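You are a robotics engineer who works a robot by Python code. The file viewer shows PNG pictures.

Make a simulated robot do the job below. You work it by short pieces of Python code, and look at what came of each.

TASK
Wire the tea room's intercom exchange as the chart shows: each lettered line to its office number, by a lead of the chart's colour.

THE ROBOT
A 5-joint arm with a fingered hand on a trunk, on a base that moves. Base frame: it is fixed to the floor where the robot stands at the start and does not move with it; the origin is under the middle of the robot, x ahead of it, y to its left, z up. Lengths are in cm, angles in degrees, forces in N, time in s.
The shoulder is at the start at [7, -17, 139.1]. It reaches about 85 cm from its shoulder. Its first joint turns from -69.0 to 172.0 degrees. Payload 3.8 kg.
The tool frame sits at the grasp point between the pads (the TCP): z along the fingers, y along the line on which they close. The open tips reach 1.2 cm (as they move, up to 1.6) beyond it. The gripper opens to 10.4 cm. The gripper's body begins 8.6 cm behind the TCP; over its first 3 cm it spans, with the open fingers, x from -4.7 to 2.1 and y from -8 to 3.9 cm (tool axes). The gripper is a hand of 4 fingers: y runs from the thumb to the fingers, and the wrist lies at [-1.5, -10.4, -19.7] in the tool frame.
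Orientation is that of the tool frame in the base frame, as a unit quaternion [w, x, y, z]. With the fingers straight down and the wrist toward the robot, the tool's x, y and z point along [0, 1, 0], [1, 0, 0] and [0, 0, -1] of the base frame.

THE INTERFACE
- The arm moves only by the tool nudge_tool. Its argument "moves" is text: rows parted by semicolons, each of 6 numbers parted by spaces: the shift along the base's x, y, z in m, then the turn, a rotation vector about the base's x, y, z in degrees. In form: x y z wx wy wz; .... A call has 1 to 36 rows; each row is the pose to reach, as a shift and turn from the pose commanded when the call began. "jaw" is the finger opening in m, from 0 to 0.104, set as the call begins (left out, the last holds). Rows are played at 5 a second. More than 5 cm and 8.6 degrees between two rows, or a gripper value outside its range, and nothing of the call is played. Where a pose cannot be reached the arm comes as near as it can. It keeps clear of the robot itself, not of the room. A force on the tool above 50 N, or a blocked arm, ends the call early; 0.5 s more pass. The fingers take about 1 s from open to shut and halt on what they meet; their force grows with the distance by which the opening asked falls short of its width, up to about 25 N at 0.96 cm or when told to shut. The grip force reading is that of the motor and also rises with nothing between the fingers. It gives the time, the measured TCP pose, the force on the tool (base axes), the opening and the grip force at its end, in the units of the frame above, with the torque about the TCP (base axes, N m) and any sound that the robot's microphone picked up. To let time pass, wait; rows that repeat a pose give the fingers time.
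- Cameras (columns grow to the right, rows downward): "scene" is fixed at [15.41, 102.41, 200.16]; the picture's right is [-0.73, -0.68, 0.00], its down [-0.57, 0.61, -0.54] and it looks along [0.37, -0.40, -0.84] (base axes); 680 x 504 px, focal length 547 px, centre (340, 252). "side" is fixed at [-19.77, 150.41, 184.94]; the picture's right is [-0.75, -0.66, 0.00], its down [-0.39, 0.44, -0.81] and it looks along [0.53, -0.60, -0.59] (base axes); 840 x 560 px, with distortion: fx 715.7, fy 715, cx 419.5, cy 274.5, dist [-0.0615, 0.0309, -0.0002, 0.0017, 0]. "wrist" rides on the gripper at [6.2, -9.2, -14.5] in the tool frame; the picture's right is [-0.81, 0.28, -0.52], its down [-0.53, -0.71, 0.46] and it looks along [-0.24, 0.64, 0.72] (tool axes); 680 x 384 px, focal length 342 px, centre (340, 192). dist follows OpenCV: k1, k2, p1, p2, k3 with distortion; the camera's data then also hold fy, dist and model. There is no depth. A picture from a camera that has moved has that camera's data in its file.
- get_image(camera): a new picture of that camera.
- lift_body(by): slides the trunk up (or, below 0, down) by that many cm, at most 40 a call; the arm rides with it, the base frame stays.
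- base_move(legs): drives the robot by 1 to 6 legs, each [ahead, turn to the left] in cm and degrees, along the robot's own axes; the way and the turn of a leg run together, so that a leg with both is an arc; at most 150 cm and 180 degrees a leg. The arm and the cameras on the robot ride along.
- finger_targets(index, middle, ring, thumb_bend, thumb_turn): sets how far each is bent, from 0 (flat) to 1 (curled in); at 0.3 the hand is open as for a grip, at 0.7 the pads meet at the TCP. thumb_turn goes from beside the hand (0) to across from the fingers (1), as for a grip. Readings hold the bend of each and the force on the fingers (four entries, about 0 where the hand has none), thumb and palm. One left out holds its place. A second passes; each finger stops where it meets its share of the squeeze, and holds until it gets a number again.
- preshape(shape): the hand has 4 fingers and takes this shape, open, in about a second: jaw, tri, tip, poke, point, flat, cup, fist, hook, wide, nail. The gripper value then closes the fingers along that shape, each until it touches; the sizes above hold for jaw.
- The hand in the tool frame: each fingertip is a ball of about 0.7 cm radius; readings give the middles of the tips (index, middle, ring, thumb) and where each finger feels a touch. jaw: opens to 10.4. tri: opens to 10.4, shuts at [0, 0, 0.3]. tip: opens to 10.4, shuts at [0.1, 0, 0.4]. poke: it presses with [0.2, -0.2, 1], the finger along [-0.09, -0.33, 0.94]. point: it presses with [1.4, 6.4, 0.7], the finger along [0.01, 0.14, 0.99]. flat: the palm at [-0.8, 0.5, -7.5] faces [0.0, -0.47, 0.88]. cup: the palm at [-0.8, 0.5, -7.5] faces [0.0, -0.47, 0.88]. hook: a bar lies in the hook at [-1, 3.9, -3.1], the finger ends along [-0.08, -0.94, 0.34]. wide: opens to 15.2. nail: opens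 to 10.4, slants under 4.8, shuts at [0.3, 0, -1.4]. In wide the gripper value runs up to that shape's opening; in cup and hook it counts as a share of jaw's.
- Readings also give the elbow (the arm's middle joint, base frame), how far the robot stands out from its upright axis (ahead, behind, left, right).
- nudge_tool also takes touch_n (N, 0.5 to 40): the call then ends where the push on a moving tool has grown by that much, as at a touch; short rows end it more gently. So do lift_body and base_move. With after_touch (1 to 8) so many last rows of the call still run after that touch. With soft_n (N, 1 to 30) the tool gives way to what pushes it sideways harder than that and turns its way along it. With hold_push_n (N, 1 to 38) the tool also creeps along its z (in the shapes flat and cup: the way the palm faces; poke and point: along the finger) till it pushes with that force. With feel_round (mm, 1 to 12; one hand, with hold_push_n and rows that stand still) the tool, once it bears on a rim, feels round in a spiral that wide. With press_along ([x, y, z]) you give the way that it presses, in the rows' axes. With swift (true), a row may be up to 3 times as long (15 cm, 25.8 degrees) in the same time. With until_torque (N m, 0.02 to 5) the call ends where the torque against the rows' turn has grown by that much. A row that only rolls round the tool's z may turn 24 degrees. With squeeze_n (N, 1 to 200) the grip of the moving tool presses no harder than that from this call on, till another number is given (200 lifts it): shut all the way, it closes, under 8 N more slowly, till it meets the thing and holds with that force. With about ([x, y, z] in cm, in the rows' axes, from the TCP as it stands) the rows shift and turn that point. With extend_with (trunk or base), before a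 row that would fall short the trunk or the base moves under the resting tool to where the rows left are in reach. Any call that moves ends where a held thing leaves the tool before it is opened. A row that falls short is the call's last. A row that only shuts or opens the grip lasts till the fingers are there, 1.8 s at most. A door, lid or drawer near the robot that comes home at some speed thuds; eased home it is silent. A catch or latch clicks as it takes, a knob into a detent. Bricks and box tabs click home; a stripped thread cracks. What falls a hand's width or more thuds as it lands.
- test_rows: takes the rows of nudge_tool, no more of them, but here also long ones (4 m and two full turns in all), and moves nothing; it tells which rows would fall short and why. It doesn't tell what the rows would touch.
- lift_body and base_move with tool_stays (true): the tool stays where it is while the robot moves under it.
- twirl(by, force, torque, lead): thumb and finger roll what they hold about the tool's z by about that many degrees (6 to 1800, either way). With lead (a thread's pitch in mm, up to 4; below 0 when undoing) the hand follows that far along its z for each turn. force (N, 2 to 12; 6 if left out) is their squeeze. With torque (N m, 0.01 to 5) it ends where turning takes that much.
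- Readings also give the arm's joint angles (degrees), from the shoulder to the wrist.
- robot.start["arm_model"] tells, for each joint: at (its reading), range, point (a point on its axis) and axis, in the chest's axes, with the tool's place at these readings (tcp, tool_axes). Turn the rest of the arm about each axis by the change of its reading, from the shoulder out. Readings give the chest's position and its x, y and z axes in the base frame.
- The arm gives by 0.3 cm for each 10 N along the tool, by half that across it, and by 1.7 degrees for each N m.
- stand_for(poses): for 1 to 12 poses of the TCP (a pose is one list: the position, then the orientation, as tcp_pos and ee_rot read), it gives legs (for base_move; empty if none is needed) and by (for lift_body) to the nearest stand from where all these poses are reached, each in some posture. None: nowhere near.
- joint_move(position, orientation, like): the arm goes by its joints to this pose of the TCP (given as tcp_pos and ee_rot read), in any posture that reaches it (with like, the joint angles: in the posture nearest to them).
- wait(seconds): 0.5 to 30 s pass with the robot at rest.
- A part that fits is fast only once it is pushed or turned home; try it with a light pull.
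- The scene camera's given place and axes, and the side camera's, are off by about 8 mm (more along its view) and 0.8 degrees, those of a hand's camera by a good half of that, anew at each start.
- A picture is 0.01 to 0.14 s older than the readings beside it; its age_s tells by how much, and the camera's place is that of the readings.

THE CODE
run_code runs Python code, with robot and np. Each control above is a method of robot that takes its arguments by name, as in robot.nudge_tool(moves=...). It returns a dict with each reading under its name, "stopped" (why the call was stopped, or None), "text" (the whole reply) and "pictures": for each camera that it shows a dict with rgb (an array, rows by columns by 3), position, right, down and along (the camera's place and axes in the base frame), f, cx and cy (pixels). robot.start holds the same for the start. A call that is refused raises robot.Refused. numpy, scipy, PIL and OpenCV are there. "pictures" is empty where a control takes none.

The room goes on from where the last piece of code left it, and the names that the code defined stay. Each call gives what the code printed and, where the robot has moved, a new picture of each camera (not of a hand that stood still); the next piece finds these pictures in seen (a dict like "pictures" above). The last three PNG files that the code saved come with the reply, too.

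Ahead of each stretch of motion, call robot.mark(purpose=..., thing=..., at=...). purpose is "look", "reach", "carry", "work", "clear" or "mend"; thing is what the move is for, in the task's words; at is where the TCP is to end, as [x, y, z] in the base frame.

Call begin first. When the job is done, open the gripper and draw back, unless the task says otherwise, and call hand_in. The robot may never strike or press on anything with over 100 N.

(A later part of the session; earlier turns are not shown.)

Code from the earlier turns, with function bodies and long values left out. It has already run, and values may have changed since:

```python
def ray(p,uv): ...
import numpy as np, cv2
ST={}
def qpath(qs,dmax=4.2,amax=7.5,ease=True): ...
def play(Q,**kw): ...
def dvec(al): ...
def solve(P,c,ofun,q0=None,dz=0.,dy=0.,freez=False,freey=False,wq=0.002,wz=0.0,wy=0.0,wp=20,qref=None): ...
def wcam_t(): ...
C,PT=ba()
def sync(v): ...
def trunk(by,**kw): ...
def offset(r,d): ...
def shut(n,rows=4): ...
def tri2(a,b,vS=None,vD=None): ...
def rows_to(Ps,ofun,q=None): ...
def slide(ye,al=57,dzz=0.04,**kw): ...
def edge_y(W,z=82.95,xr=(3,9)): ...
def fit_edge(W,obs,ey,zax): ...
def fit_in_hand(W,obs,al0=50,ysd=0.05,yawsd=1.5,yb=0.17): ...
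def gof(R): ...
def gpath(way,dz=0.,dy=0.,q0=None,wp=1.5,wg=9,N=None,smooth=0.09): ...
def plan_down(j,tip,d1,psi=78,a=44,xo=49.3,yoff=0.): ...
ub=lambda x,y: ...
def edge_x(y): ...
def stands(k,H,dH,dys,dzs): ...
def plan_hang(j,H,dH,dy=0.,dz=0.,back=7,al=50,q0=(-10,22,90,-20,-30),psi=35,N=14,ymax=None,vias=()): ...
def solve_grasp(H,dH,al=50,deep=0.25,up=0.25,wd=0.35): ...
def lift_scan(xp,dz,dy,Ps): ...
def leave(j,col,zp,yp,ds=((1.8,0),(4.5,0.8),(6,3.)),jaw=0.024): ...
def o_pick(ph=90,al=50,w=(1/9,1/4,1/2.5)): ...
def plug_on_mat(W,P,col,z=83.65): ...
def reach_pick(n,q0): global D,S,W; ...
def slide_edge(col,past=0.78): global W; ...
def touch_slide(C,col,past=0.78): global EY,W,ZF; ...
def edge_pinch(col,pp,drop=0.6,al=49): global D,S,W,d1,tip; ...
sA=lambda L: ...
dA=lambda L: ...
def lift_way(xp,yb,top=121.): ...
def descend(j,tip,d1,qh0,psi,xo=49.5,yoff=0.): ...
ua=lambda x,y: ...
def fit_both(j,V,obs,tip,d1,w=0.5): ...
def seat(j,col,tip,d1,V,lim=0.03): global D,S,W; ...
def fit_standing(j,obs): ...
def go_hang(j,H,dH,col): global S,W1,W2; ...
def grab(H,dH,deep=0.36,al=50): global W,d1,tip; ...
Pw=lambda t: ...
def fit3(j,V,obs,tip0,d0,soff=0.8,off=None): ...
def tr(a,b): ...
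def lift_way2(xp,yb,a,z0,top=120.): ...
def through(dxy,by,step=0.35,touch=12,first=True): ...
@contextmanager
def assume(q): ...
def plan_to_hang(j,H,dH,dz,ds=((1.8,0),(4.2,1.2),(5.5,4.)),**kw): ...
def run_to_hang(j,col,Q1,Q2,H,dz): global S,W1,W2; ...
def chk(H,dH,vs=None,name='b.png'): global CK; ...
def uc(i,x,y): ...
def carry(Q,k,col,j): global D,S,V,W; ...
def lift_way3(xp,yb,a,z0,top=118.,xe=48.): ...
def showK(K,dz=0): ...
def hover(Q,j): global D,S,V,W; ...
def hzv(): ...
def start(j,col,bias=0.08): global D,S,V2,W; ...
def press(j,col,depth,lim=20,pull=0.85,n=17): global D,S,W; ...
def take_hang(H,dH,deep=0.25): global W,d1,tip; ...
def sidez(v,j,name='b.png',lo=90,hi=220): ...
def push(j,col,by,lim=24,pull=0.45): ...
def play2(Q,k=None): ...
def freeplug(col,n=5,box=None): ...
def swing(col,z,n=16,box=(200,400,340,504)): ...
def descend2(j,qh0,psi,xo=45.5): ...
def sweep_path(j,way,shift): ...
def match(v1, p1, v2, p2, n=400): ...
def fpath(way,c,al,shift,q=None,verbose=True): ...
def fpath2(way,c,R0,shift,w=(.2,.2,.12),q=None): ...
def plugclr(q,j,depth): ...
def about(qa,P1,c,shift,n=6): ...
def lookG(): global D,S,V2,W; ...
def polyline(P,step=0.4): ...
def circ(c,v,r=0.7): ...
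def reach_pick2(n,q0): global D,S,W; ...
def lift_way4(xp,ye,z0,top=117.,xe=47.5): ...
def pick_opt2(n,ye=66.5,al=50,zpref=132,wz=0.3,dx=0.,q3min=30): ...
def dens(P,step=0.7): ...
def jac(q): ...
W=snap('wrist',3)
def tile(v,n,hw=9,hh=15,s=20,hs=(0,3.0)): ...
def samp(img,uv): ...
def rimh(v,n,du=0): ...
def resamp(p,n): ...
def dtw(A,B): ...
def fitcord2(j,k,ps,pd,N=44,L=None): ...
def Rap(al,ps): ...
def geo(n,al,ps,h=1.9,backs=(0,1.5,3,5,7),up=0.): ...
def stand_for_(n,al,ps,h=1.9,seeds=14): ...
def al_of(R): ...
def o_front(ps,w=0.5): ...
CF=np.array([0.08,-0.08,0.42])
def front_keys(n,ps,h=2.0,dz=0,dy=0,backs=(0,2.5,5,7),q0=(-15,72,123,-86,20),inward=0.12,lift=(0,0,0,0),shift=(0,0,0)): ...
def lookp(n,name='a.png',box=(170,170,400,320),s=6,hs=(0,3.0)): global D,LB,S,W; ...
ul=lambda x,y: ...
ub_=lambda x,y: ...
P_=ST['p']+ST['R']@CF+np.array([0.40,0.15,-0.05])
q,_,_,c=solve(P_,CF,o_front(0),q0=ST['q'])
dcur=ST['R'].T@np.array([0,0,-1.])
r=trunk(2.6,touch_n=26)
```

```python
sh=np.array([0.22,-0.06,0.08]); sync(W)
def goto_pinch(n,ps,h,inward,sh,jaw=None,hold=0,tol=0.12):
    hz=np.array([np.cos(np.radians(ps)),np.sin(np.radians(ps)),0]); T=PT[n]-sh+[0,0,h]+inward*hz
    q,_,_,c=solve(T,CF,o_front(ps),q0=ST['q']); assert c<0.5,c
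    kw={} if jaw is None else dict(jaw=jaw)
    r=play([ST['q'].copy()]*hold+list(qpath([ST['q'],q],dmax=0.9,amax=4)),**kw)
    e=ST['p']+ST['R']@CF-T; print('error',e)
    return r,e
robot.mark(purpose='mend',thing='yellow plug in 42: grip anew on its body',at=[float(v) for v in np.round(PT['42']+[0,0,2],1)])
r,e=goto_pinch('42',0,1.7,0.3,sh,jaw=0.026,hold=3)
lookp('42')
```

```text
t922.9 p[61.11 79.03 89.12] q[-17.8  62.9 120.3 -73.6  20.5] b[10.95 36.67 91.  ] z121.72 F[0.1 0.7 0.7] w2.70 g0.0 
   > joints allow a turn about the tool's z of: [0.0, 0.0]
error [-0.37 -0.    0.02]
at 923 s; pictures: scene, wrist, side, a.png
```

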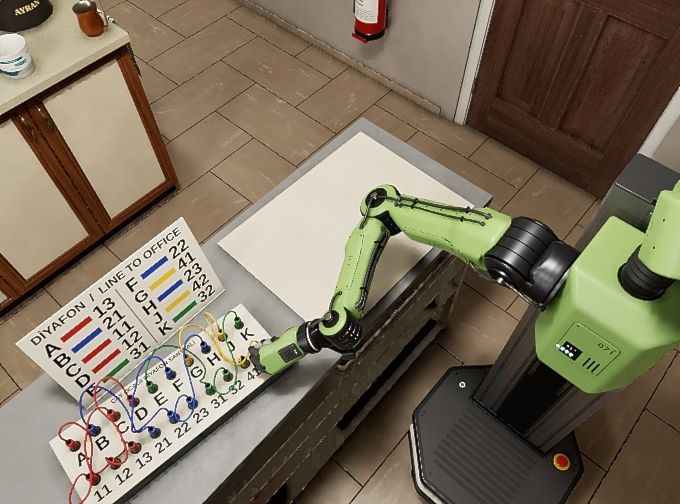

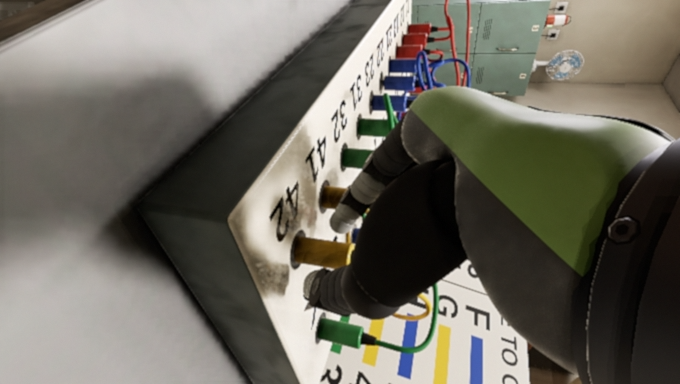

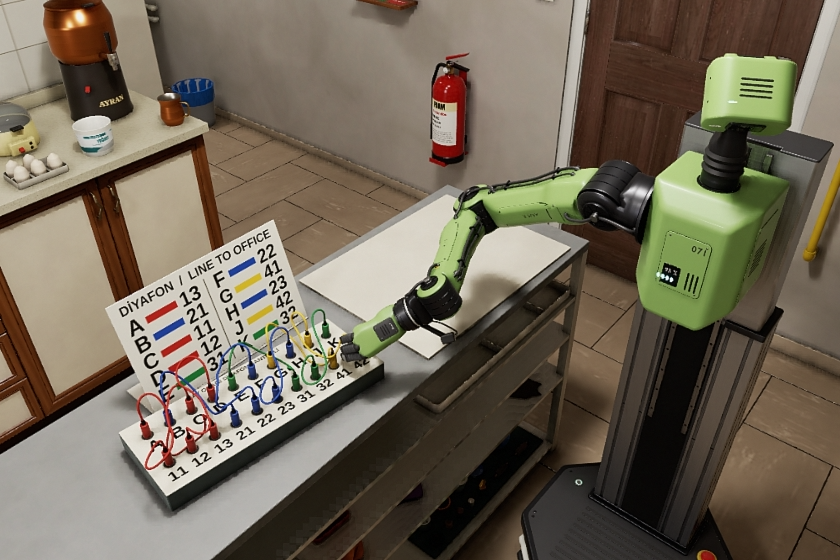

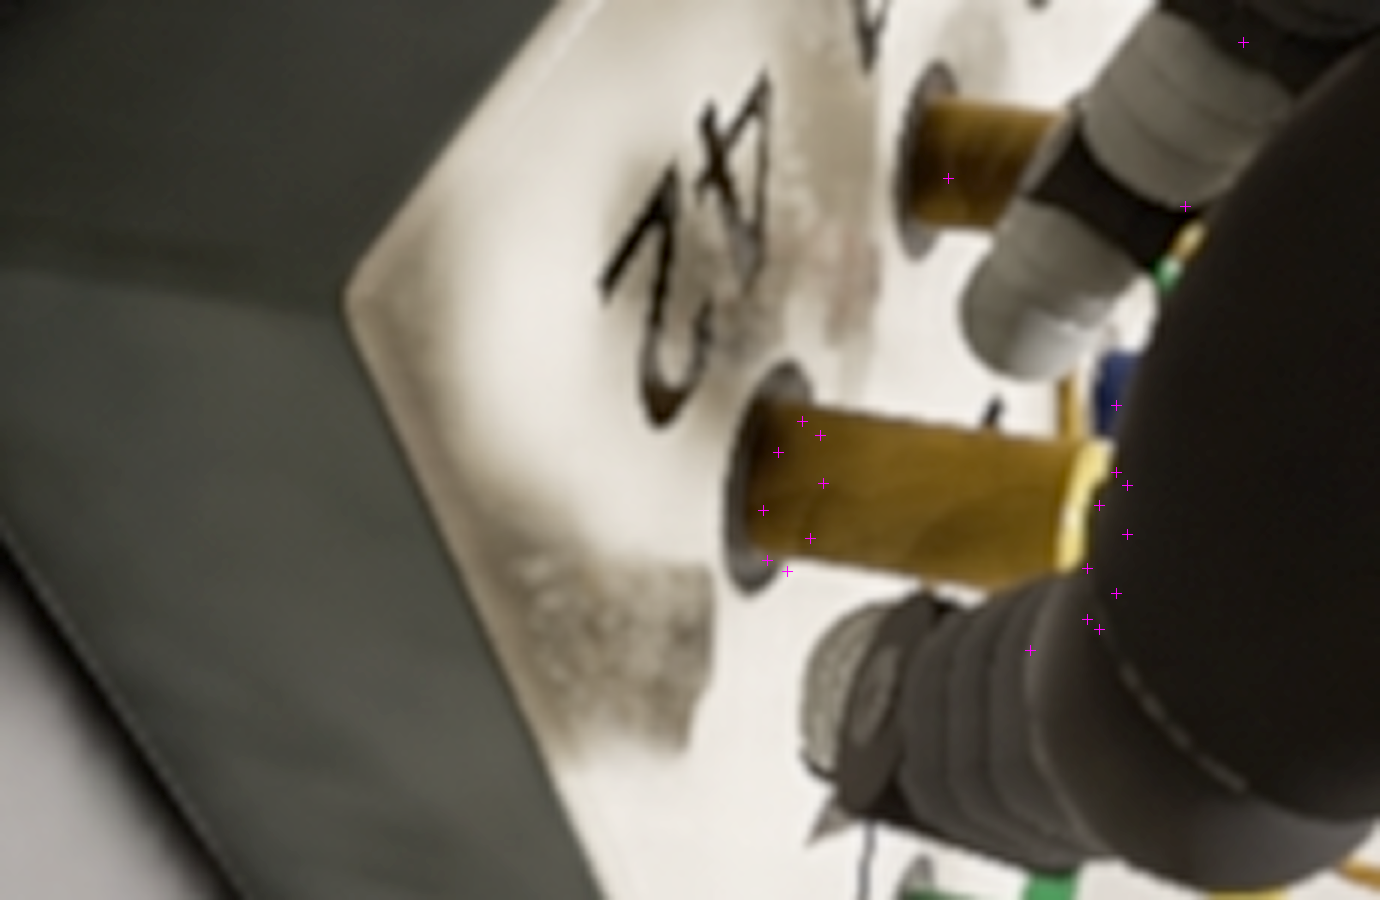

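```python
wc=wcam_t()
def depth_in_hand(px,y,al):
    o=np.array(wc['position']); v=ray(wc,np.array(px))[0]; X=o+v*(y-o[1])/v[1]
    d=dvec(al); n=np.array([-d[2],0,d[0]]); w=X-np.array([0.08,y,0.42])
    return round(float(w@n),2),round(float(w@d),2)
for nm,px,y,al in (('grip1 (-.18)',(739,452),0.0,48.2),('after press (+.06)',(783,476),-0.05,48.8),('after lift (+.12)',(607,432),-0.03,48.8),('grip2 (+.42)',(669,425),0.19,52.3),('grip3 (-.32)',(637,400),-0.02,52),('after press (-.35)',(808,438),-0.07,52.3)):
    print(nm,depth_in_hand(ul(*px),y,al))
for y in (-0.15,-0.08,0): print('now',y,depth_in_hand(ul(769,478),y,al_of(ST['R'])))
print(al_of(ST['R']))
```

```text
grip1 (-.18) (-0.02, 2.14)
after press (+.06) (0.21, 1.72)
after lift (+.12) (-0.02, 3.49)
grip2 (+.42) (0.22, 2.94)
grip3 (-.32) (-0.46, 3.02)
after press (-.35) (-0.45, 1.32)
now -0.15 (0.13, 1.8)
now -0.08 (0.24, 1.86)
now 0 (0.37, 1.92)
49.03116731656891
at 923 s; pictures: none, as the robot has not moved
```

```python
sync(W)
def step(dp,ps,rows=2,**kw):
    P_=ST['p']+ST['R']@CF+np.array(dp); q,_,_,c=solve(P_,CF,o_front(ps),q0=ST['q']); assert c<0.5,c
    r=play([q]*rows,**kw); print('error',ST['p']+ST['R']@CF-P_); return r
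r=step([0.35,0,0.1],0)
r=shut(17,5); dcur=ST['R'].T@np.array([0,0,-1.]); print('offset',offset(r,dcur),ST['tips'][[0,3]])
lookp('42')
```

```text
t923.6 p[61.34 79.16 89.35] q[-17.5  62.9 119.9 -73.9  20.3] b[10.95 36.66 91.  ] z121.72 F[-0.3  1.1 -0.2] w2.70 g0.1 
   > joints allow a turn about the tool's z of: [0.0, 0.0]
error [-0.13  0.06  0.21]
t925.9 p[61.35 79.11 89.34] q[-17.7  63.  119.9 -73.8  20.4] b[10.95 36.66 91.  ] z121.72 F[ 0.3 -1.5 -0.2] w1.00 g16.8 
   > mean force: [0.03, -1.02, 0.07]
   > touch: [[0.16, 0.71, 0.44], -, -, [0.04, -0.74, 0.27]]
   > joints allow a turn about the tool's z of: [0.0, 0.0]
offset -0.11063450721986247 [[ 0.15  1.07  0.42]
 [-0.01 -1.11  0.36]]
at 926 s; pictures: scene, wrist, side, a.png
```

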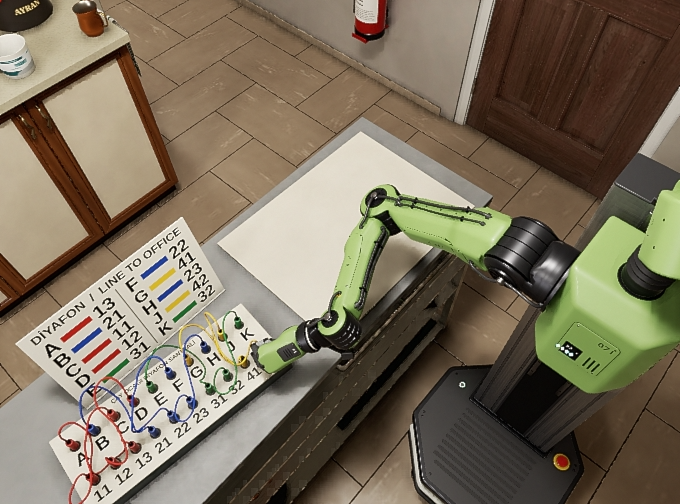

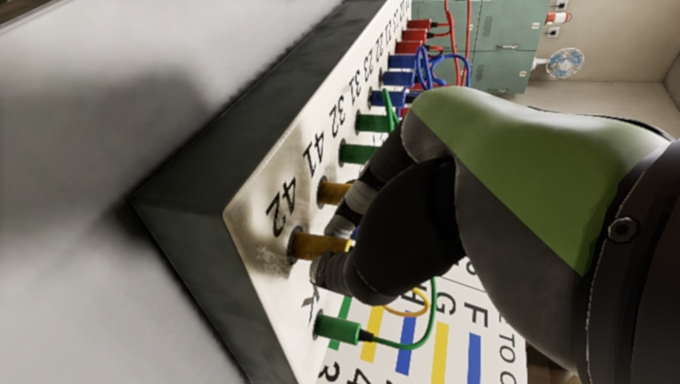

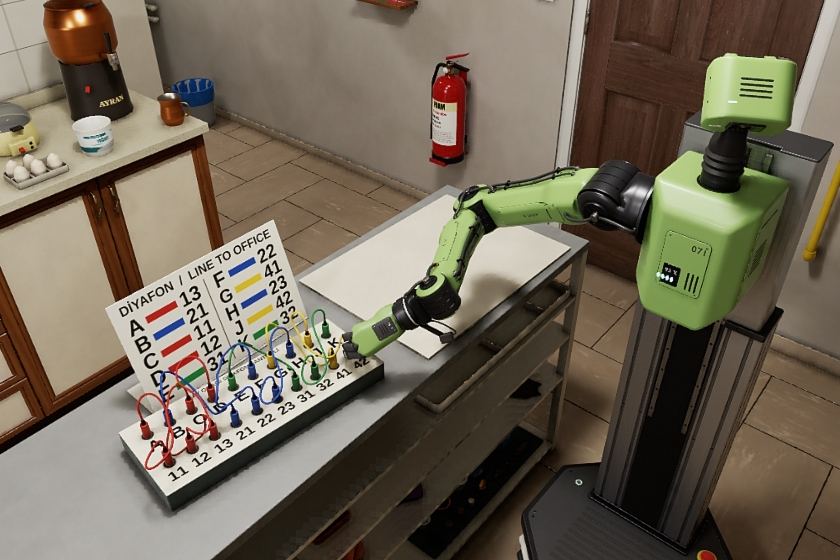

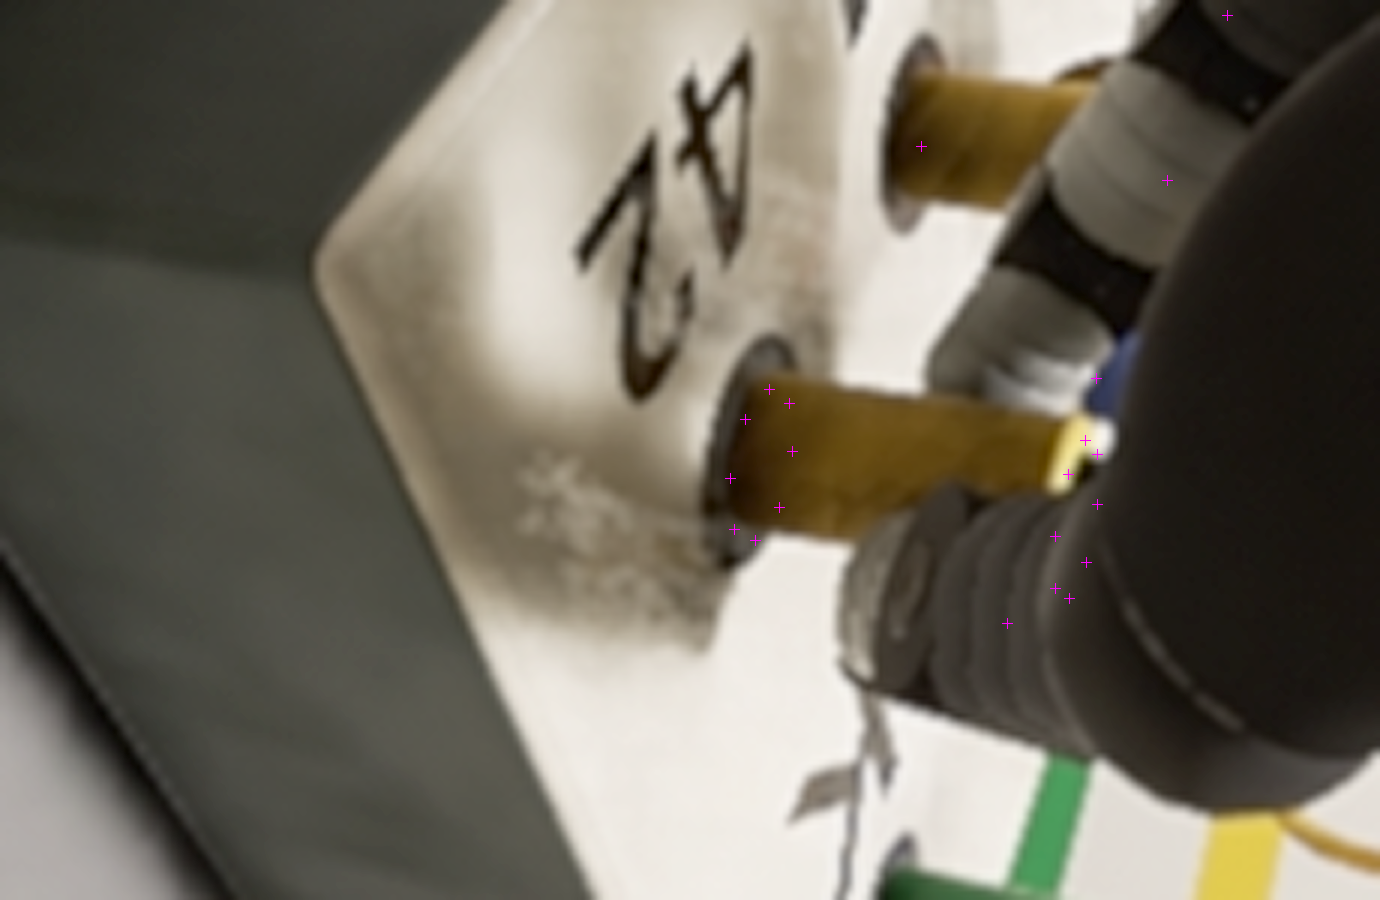

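```python
robot.mark(purpose='mend',thing='yellow plug in 42: lift it clear of the spring to press it home afresh',at=[float(v) for v in np.round(ST['p']+[0,0,2.2],1)])
r=trunk(2.25,touch_n=26); print('offset',offset(r,dcur),ST['tips'][[0,3]])
lookp('42')
```

```text
t927.8 p[61.3  79.32 91.85] q[-17.4  63.4 120.6 -74.6  20.4] b[10.95 36.67 91.  ] z123.73 F[-0.2  0.9 -1.2] w0.97 g16.8 
   > touch: [[0.15, 0.87, 0.43], -, -, [-0.05, -0.65, 0.35]]
   > heard: pop
offset 0.019469921576319976 [[ 0.17  1.22  0.45]
 [-0.01 -1.11  0.36]]
at 928 s; pictures: scene, wrist, side, a.png
```

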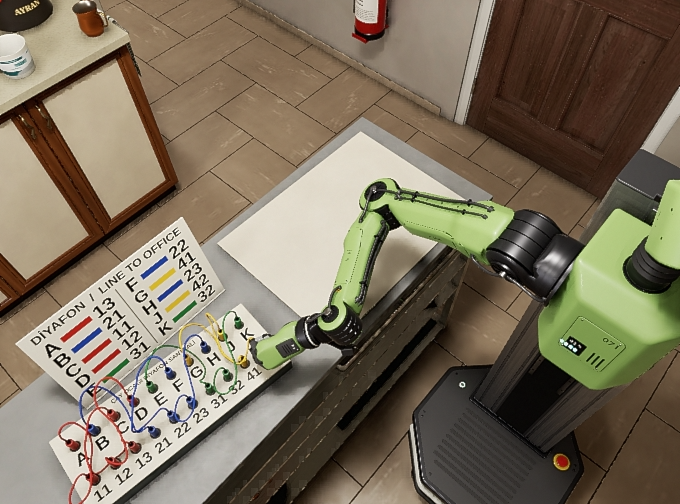

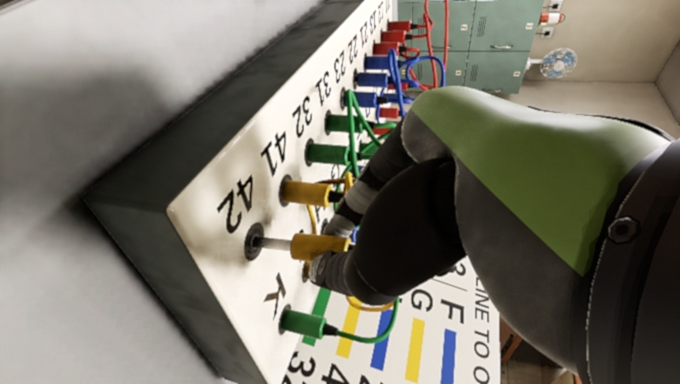

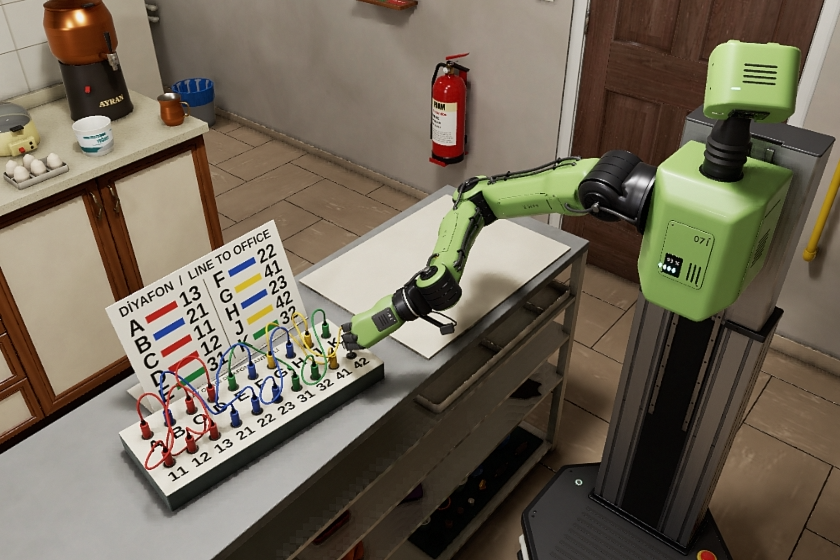

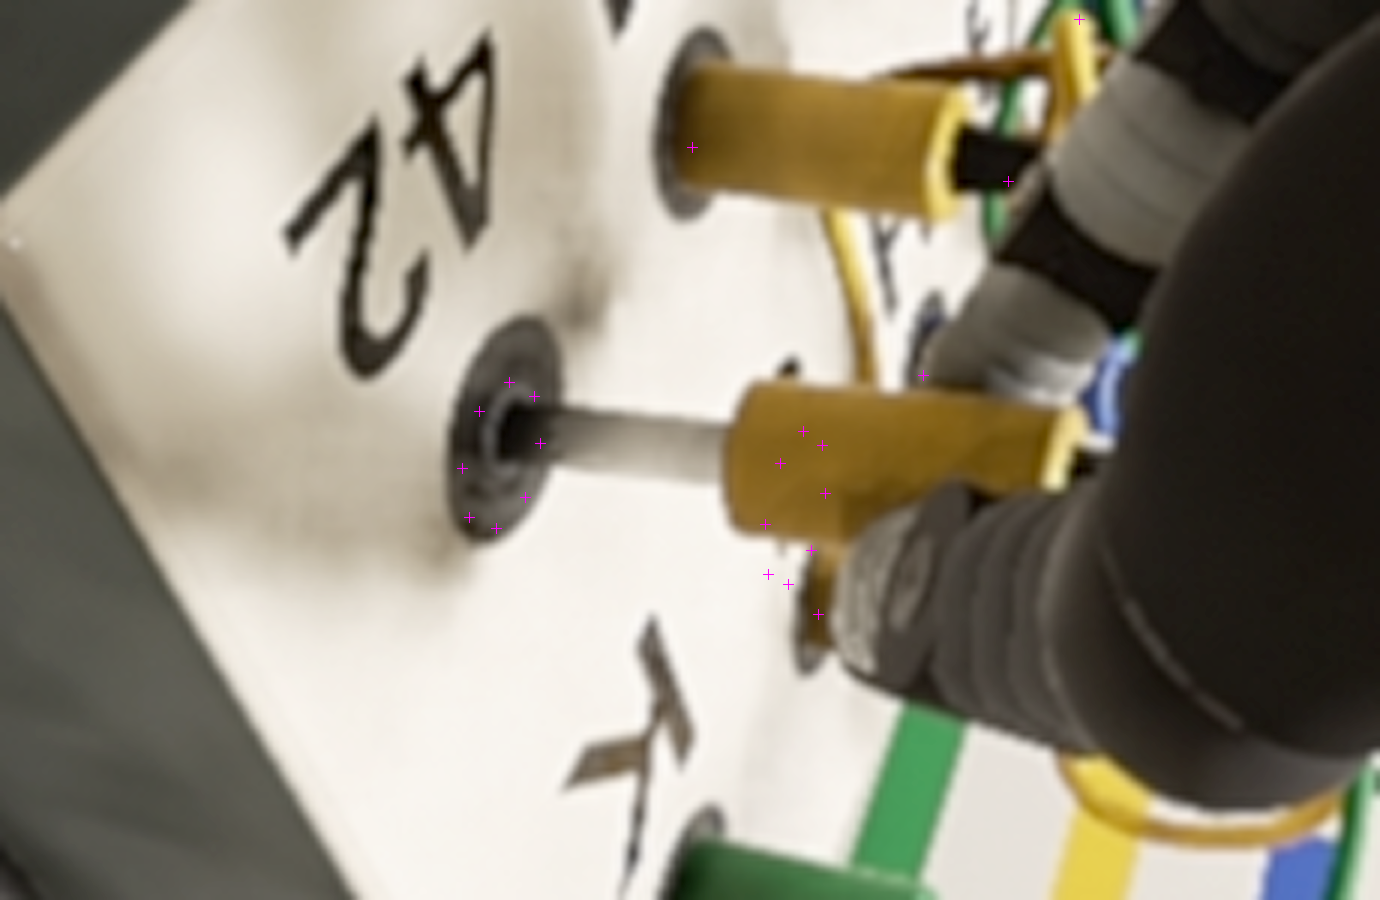

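```python
robot.mark(purpose='mend',thing='yellow plug in 42: press it home afresh',at=[float(v) for v in np.round(ST['p']-[0,0,2.6],1)])
r=trunk(-1.05,touch_n=5); print('offset',offset(r,dcur),ST['tips'][[0,3]])
lookp('42')
```

```text
t929.2 p[61.34 79.1  91.19] q[-17.6  63.5 120.6 -74.6  20.7] b[10.95 36.66 90.9 ] z123.20 F[ 0.6 -0.4 -1.6] w0.98 g16.6 STOP: the force on the tool changed by as much as was asked; the commanded pose is now the measured one
   > touch: [[0.11, 0.81, 0.39], -, -, [0.05, -0.67, 0.34]]
   > stopped: the force on the tool changed by as much as was asked; the commanded pose is now the measured one
offset -0.07293166851483399 [[ 0.17  1.22  0.45]
 [-0.01 -1.11  0.36]]
at 929 s; pictures: scene, wrist, side, a.png
```

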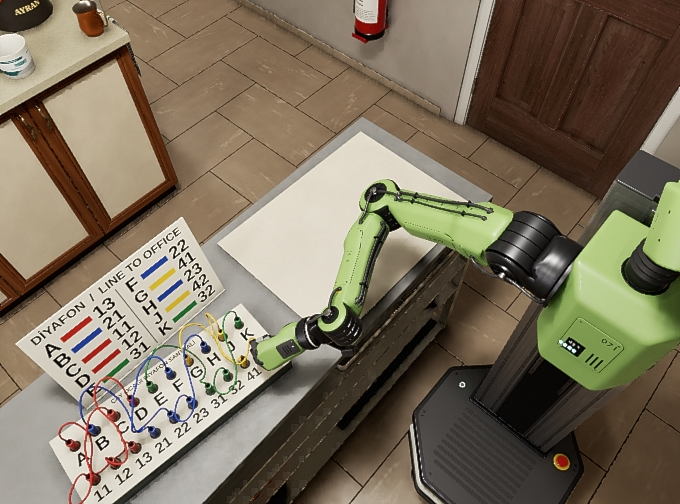

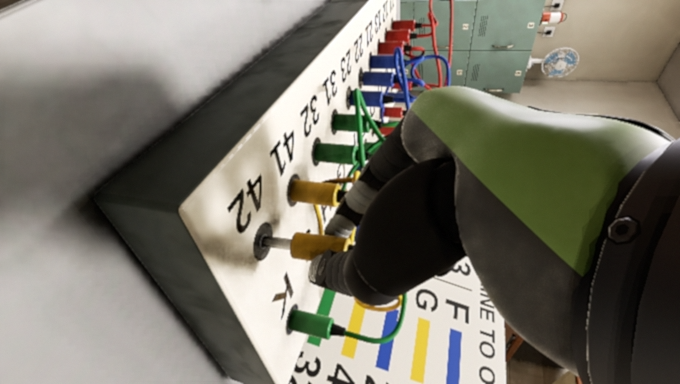

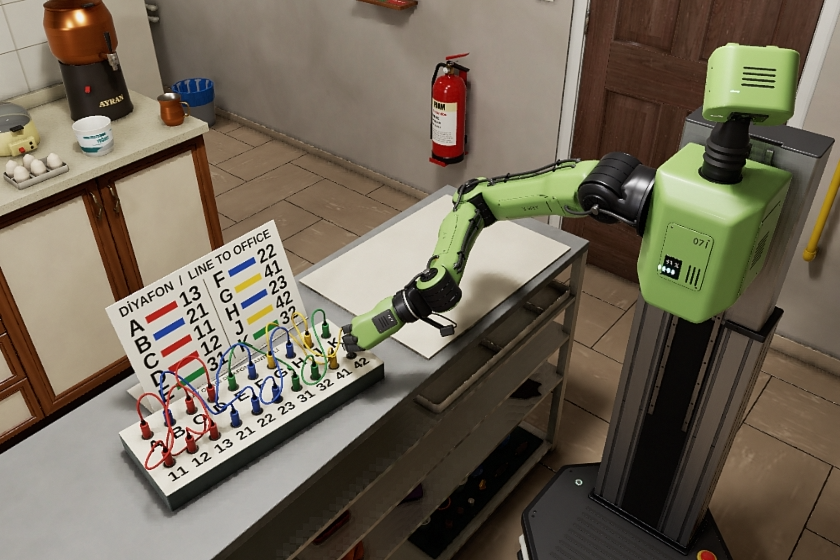

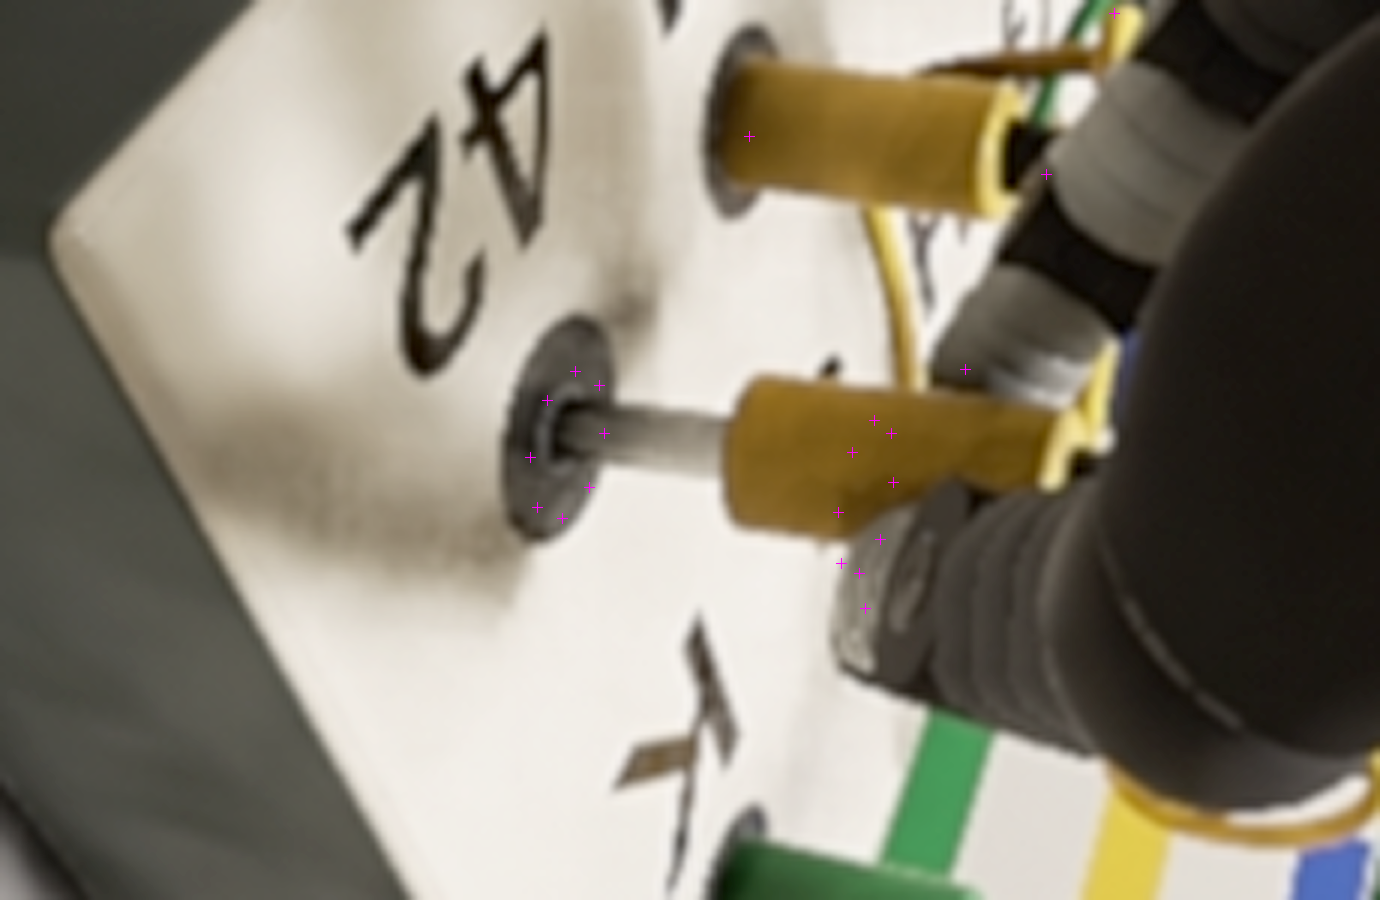

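```python
r=trunk(-2.9,touch_n=19); print('offset',offset(r,dcur),ST['tips'][[0,3]])
lookp('42')
```

```text
t931.6 p[60.49 79.12 88.9 ] q[-17.1  62.5 121.1 -74.9  19.8] b[10.95 36.66 91.  ] z120.77 F[-11.9  -2.4   6.8] w0.88 g16.2 
   > touch: [[0.07, 0.43, 0.81], -, -, [-0.23, -0.59, 0.8]]
offset 1.9290716381701942 [[ 0.57  0.48  0.22]
 [ 0.2  -0.64  0.07]]
at 932 s; pictures: scene, wrist, side, a.png
```

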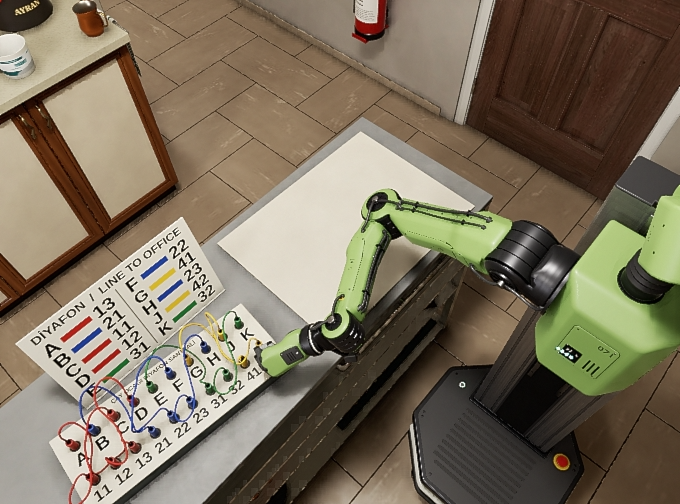

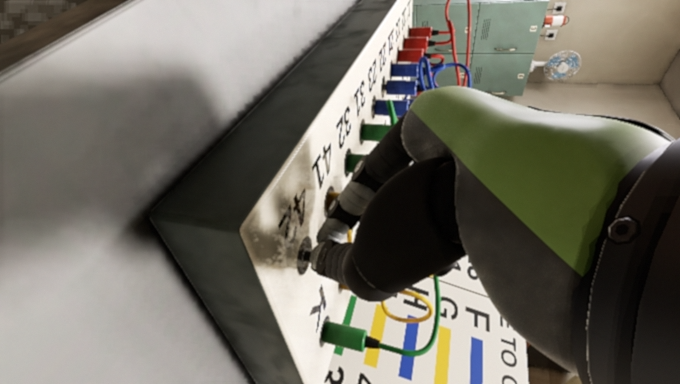

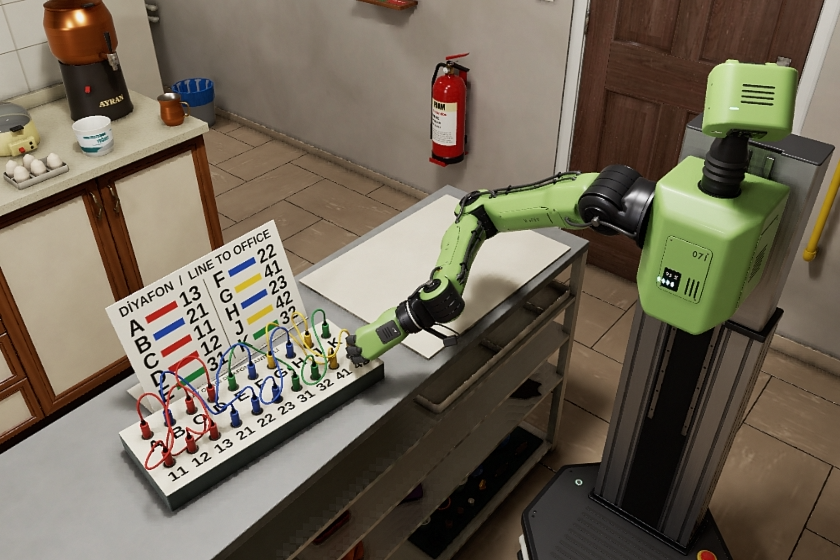

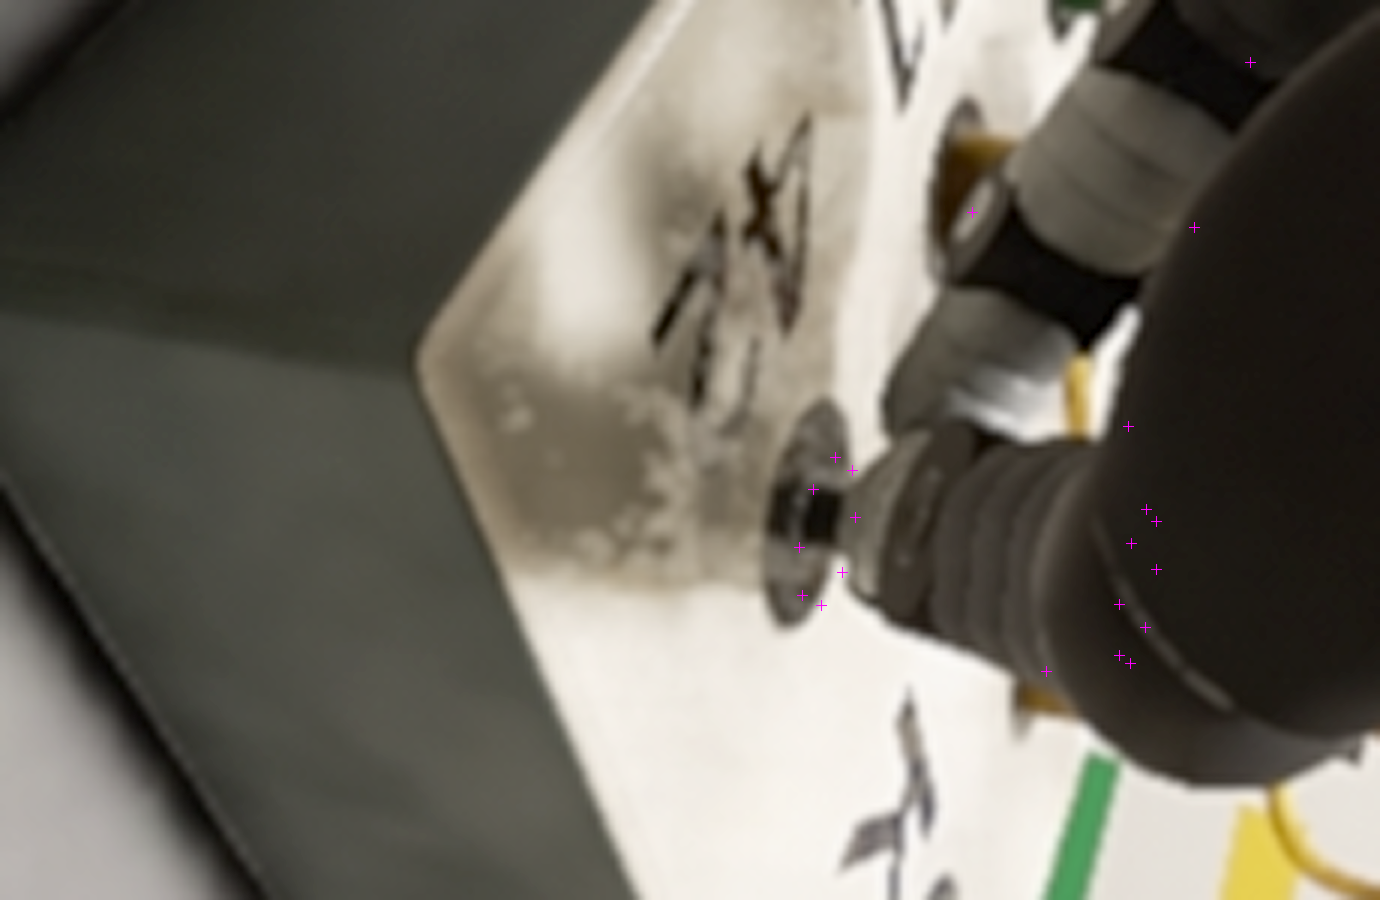

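```python
robot.mark(purpose='mend',thing='yellow plug in 42: grip anew, deeper',at=[61.6,79.1,90.0])
sync(W)
P_=ST['p']+ST['R']@CF+np.array([0.2,0,1.7]); q,_,_,c=solve(P_,CF,o_front(0),q0=ST['q'])
r=play([ST['q'].copy()]*3+list(qpath([ST['q'],q],dmax=0.9,amax=4)),jaw=0.027)
lookp('42',hs=(0,1.45,4.45))
print('pinch rel',W['tp']+W['tR']@CF+sh-PT['42'],al_of(ST['R']))
```

```text
t934.7 p[61.48 79.15 90.04] q[-17.   64.4 121.6 -76.6  19.4] b[10.95 36.66 91.  ] z120.68 F[0.4 0.4 0. ] w2.67 g0.1 
   > joints allow a turn about the tool's z of: [0.0, 0.0]
pinch rel [0.23 0.22 2.62] 51.69708478761006
at 935 s; pictures: scene, wrist, side, a.png
```

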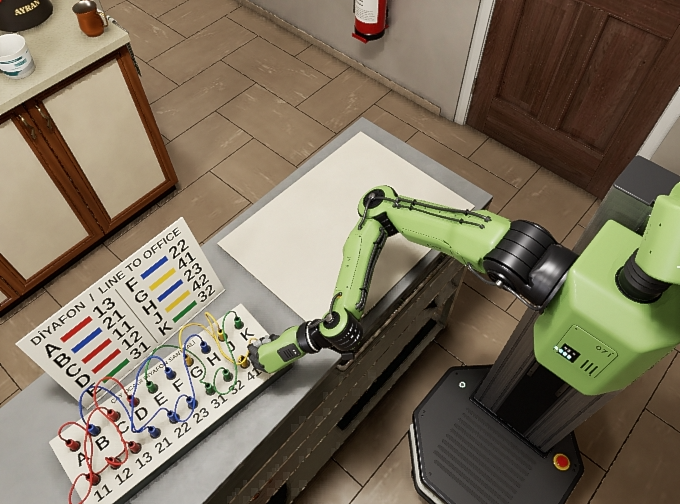

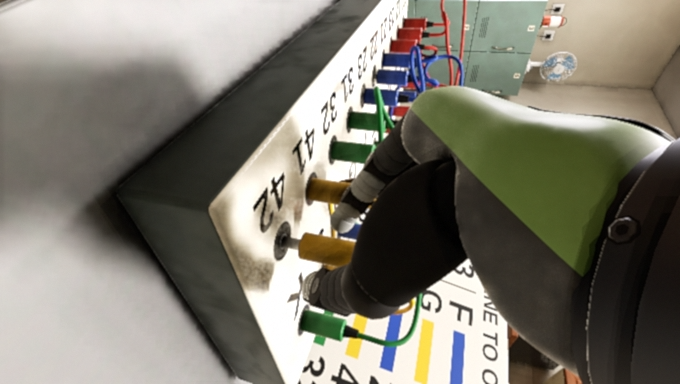

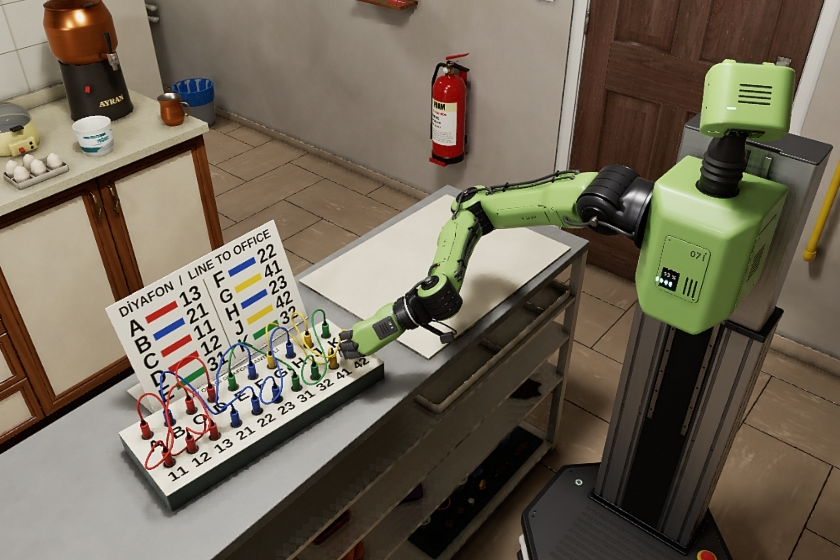

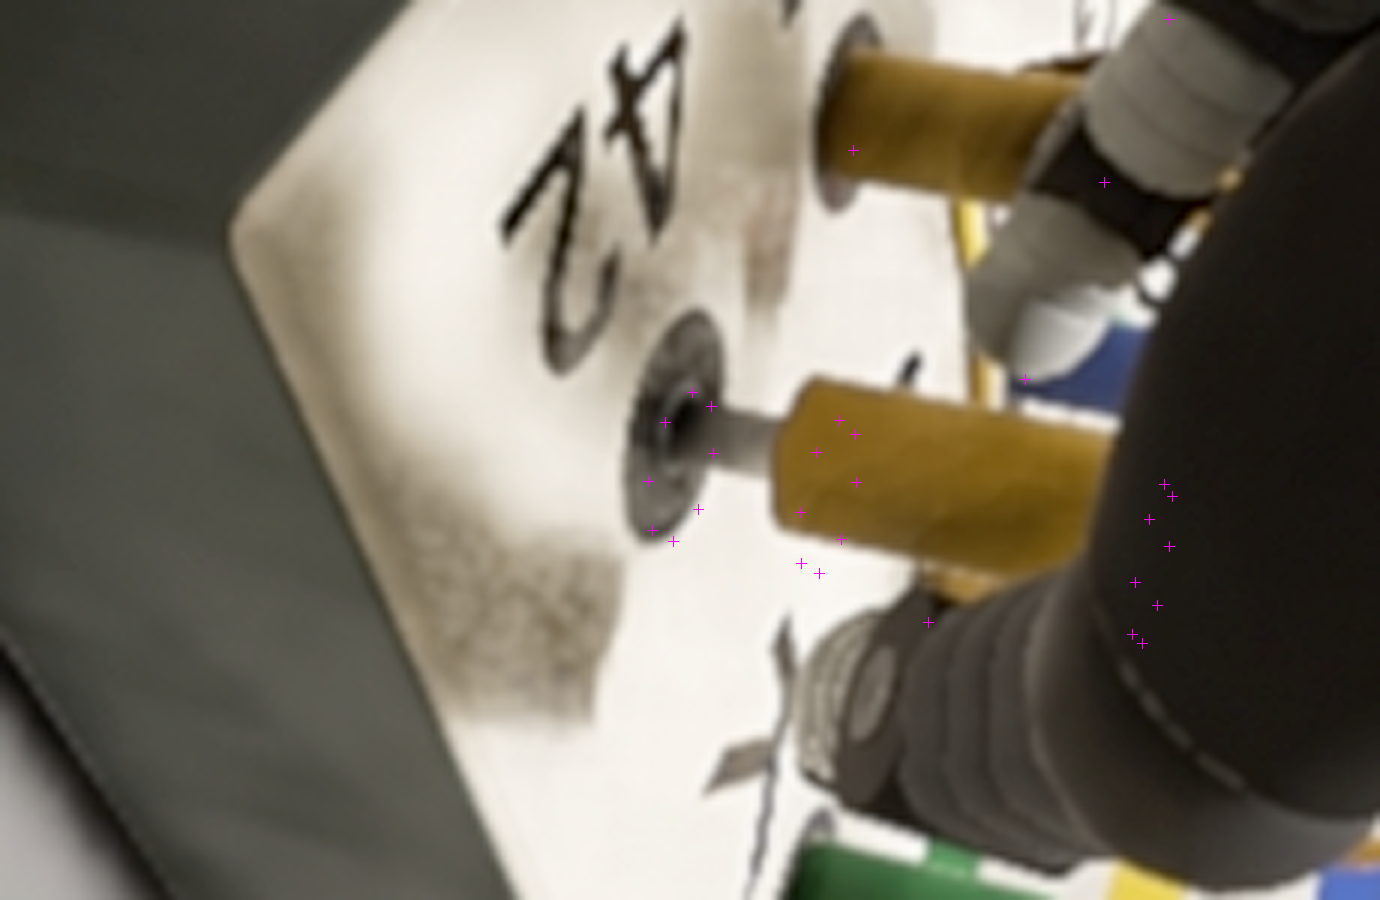

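```python
dep=depth_in_hand(ul(673,427),-0.07,al_of(ST['R'])); print(dep)
sync(W)
r=step([dep[0]+0.36,-0.03,0.15],0)
r=shut(17,5); dcur=ST['R'].T@np.array([0,0,-1.]); print('offset',offset(r,dcur),ST['tips'][[0,3]])
lookp('42',hs=(0,))
```

```text
(-0.22, 2.7)
t935.3 p[61.7  79.22 90.19] q[-17.8  65.6 121.7 -76.1  21.2] b[10.95 36.66 91.  ] z120.68 F[ 0.3 -0.4 -0.1] w2.67 g0.1 
   > joints allow a turn about the tool's z of: [0.0, 0.0]
error [ 0.16 -0.01  0.04]
t937.8 p[61.73 79.26 90.18] q[-17.8  65.6 121.6 -76.   21.2] b[10.95 36.67 91.  ] z120.69 F[1.  1.7 0.7] w0.83 g16.7 
   > mean force: [0.51, 0.67, 0.44]
   > touch: [[0.22, 0.58, 0.38], -, -, [0.15, -0.83, 0.14]]
   > joints allow a turn about the tool's z of: [0.0, 0.0]
offset -0.38971533787668095 [[ 0.07  0.88  0.35]
 [-0.11 -1.45  0.26]]
at 938 s; pictures: scene, wrist, side, a.png
```

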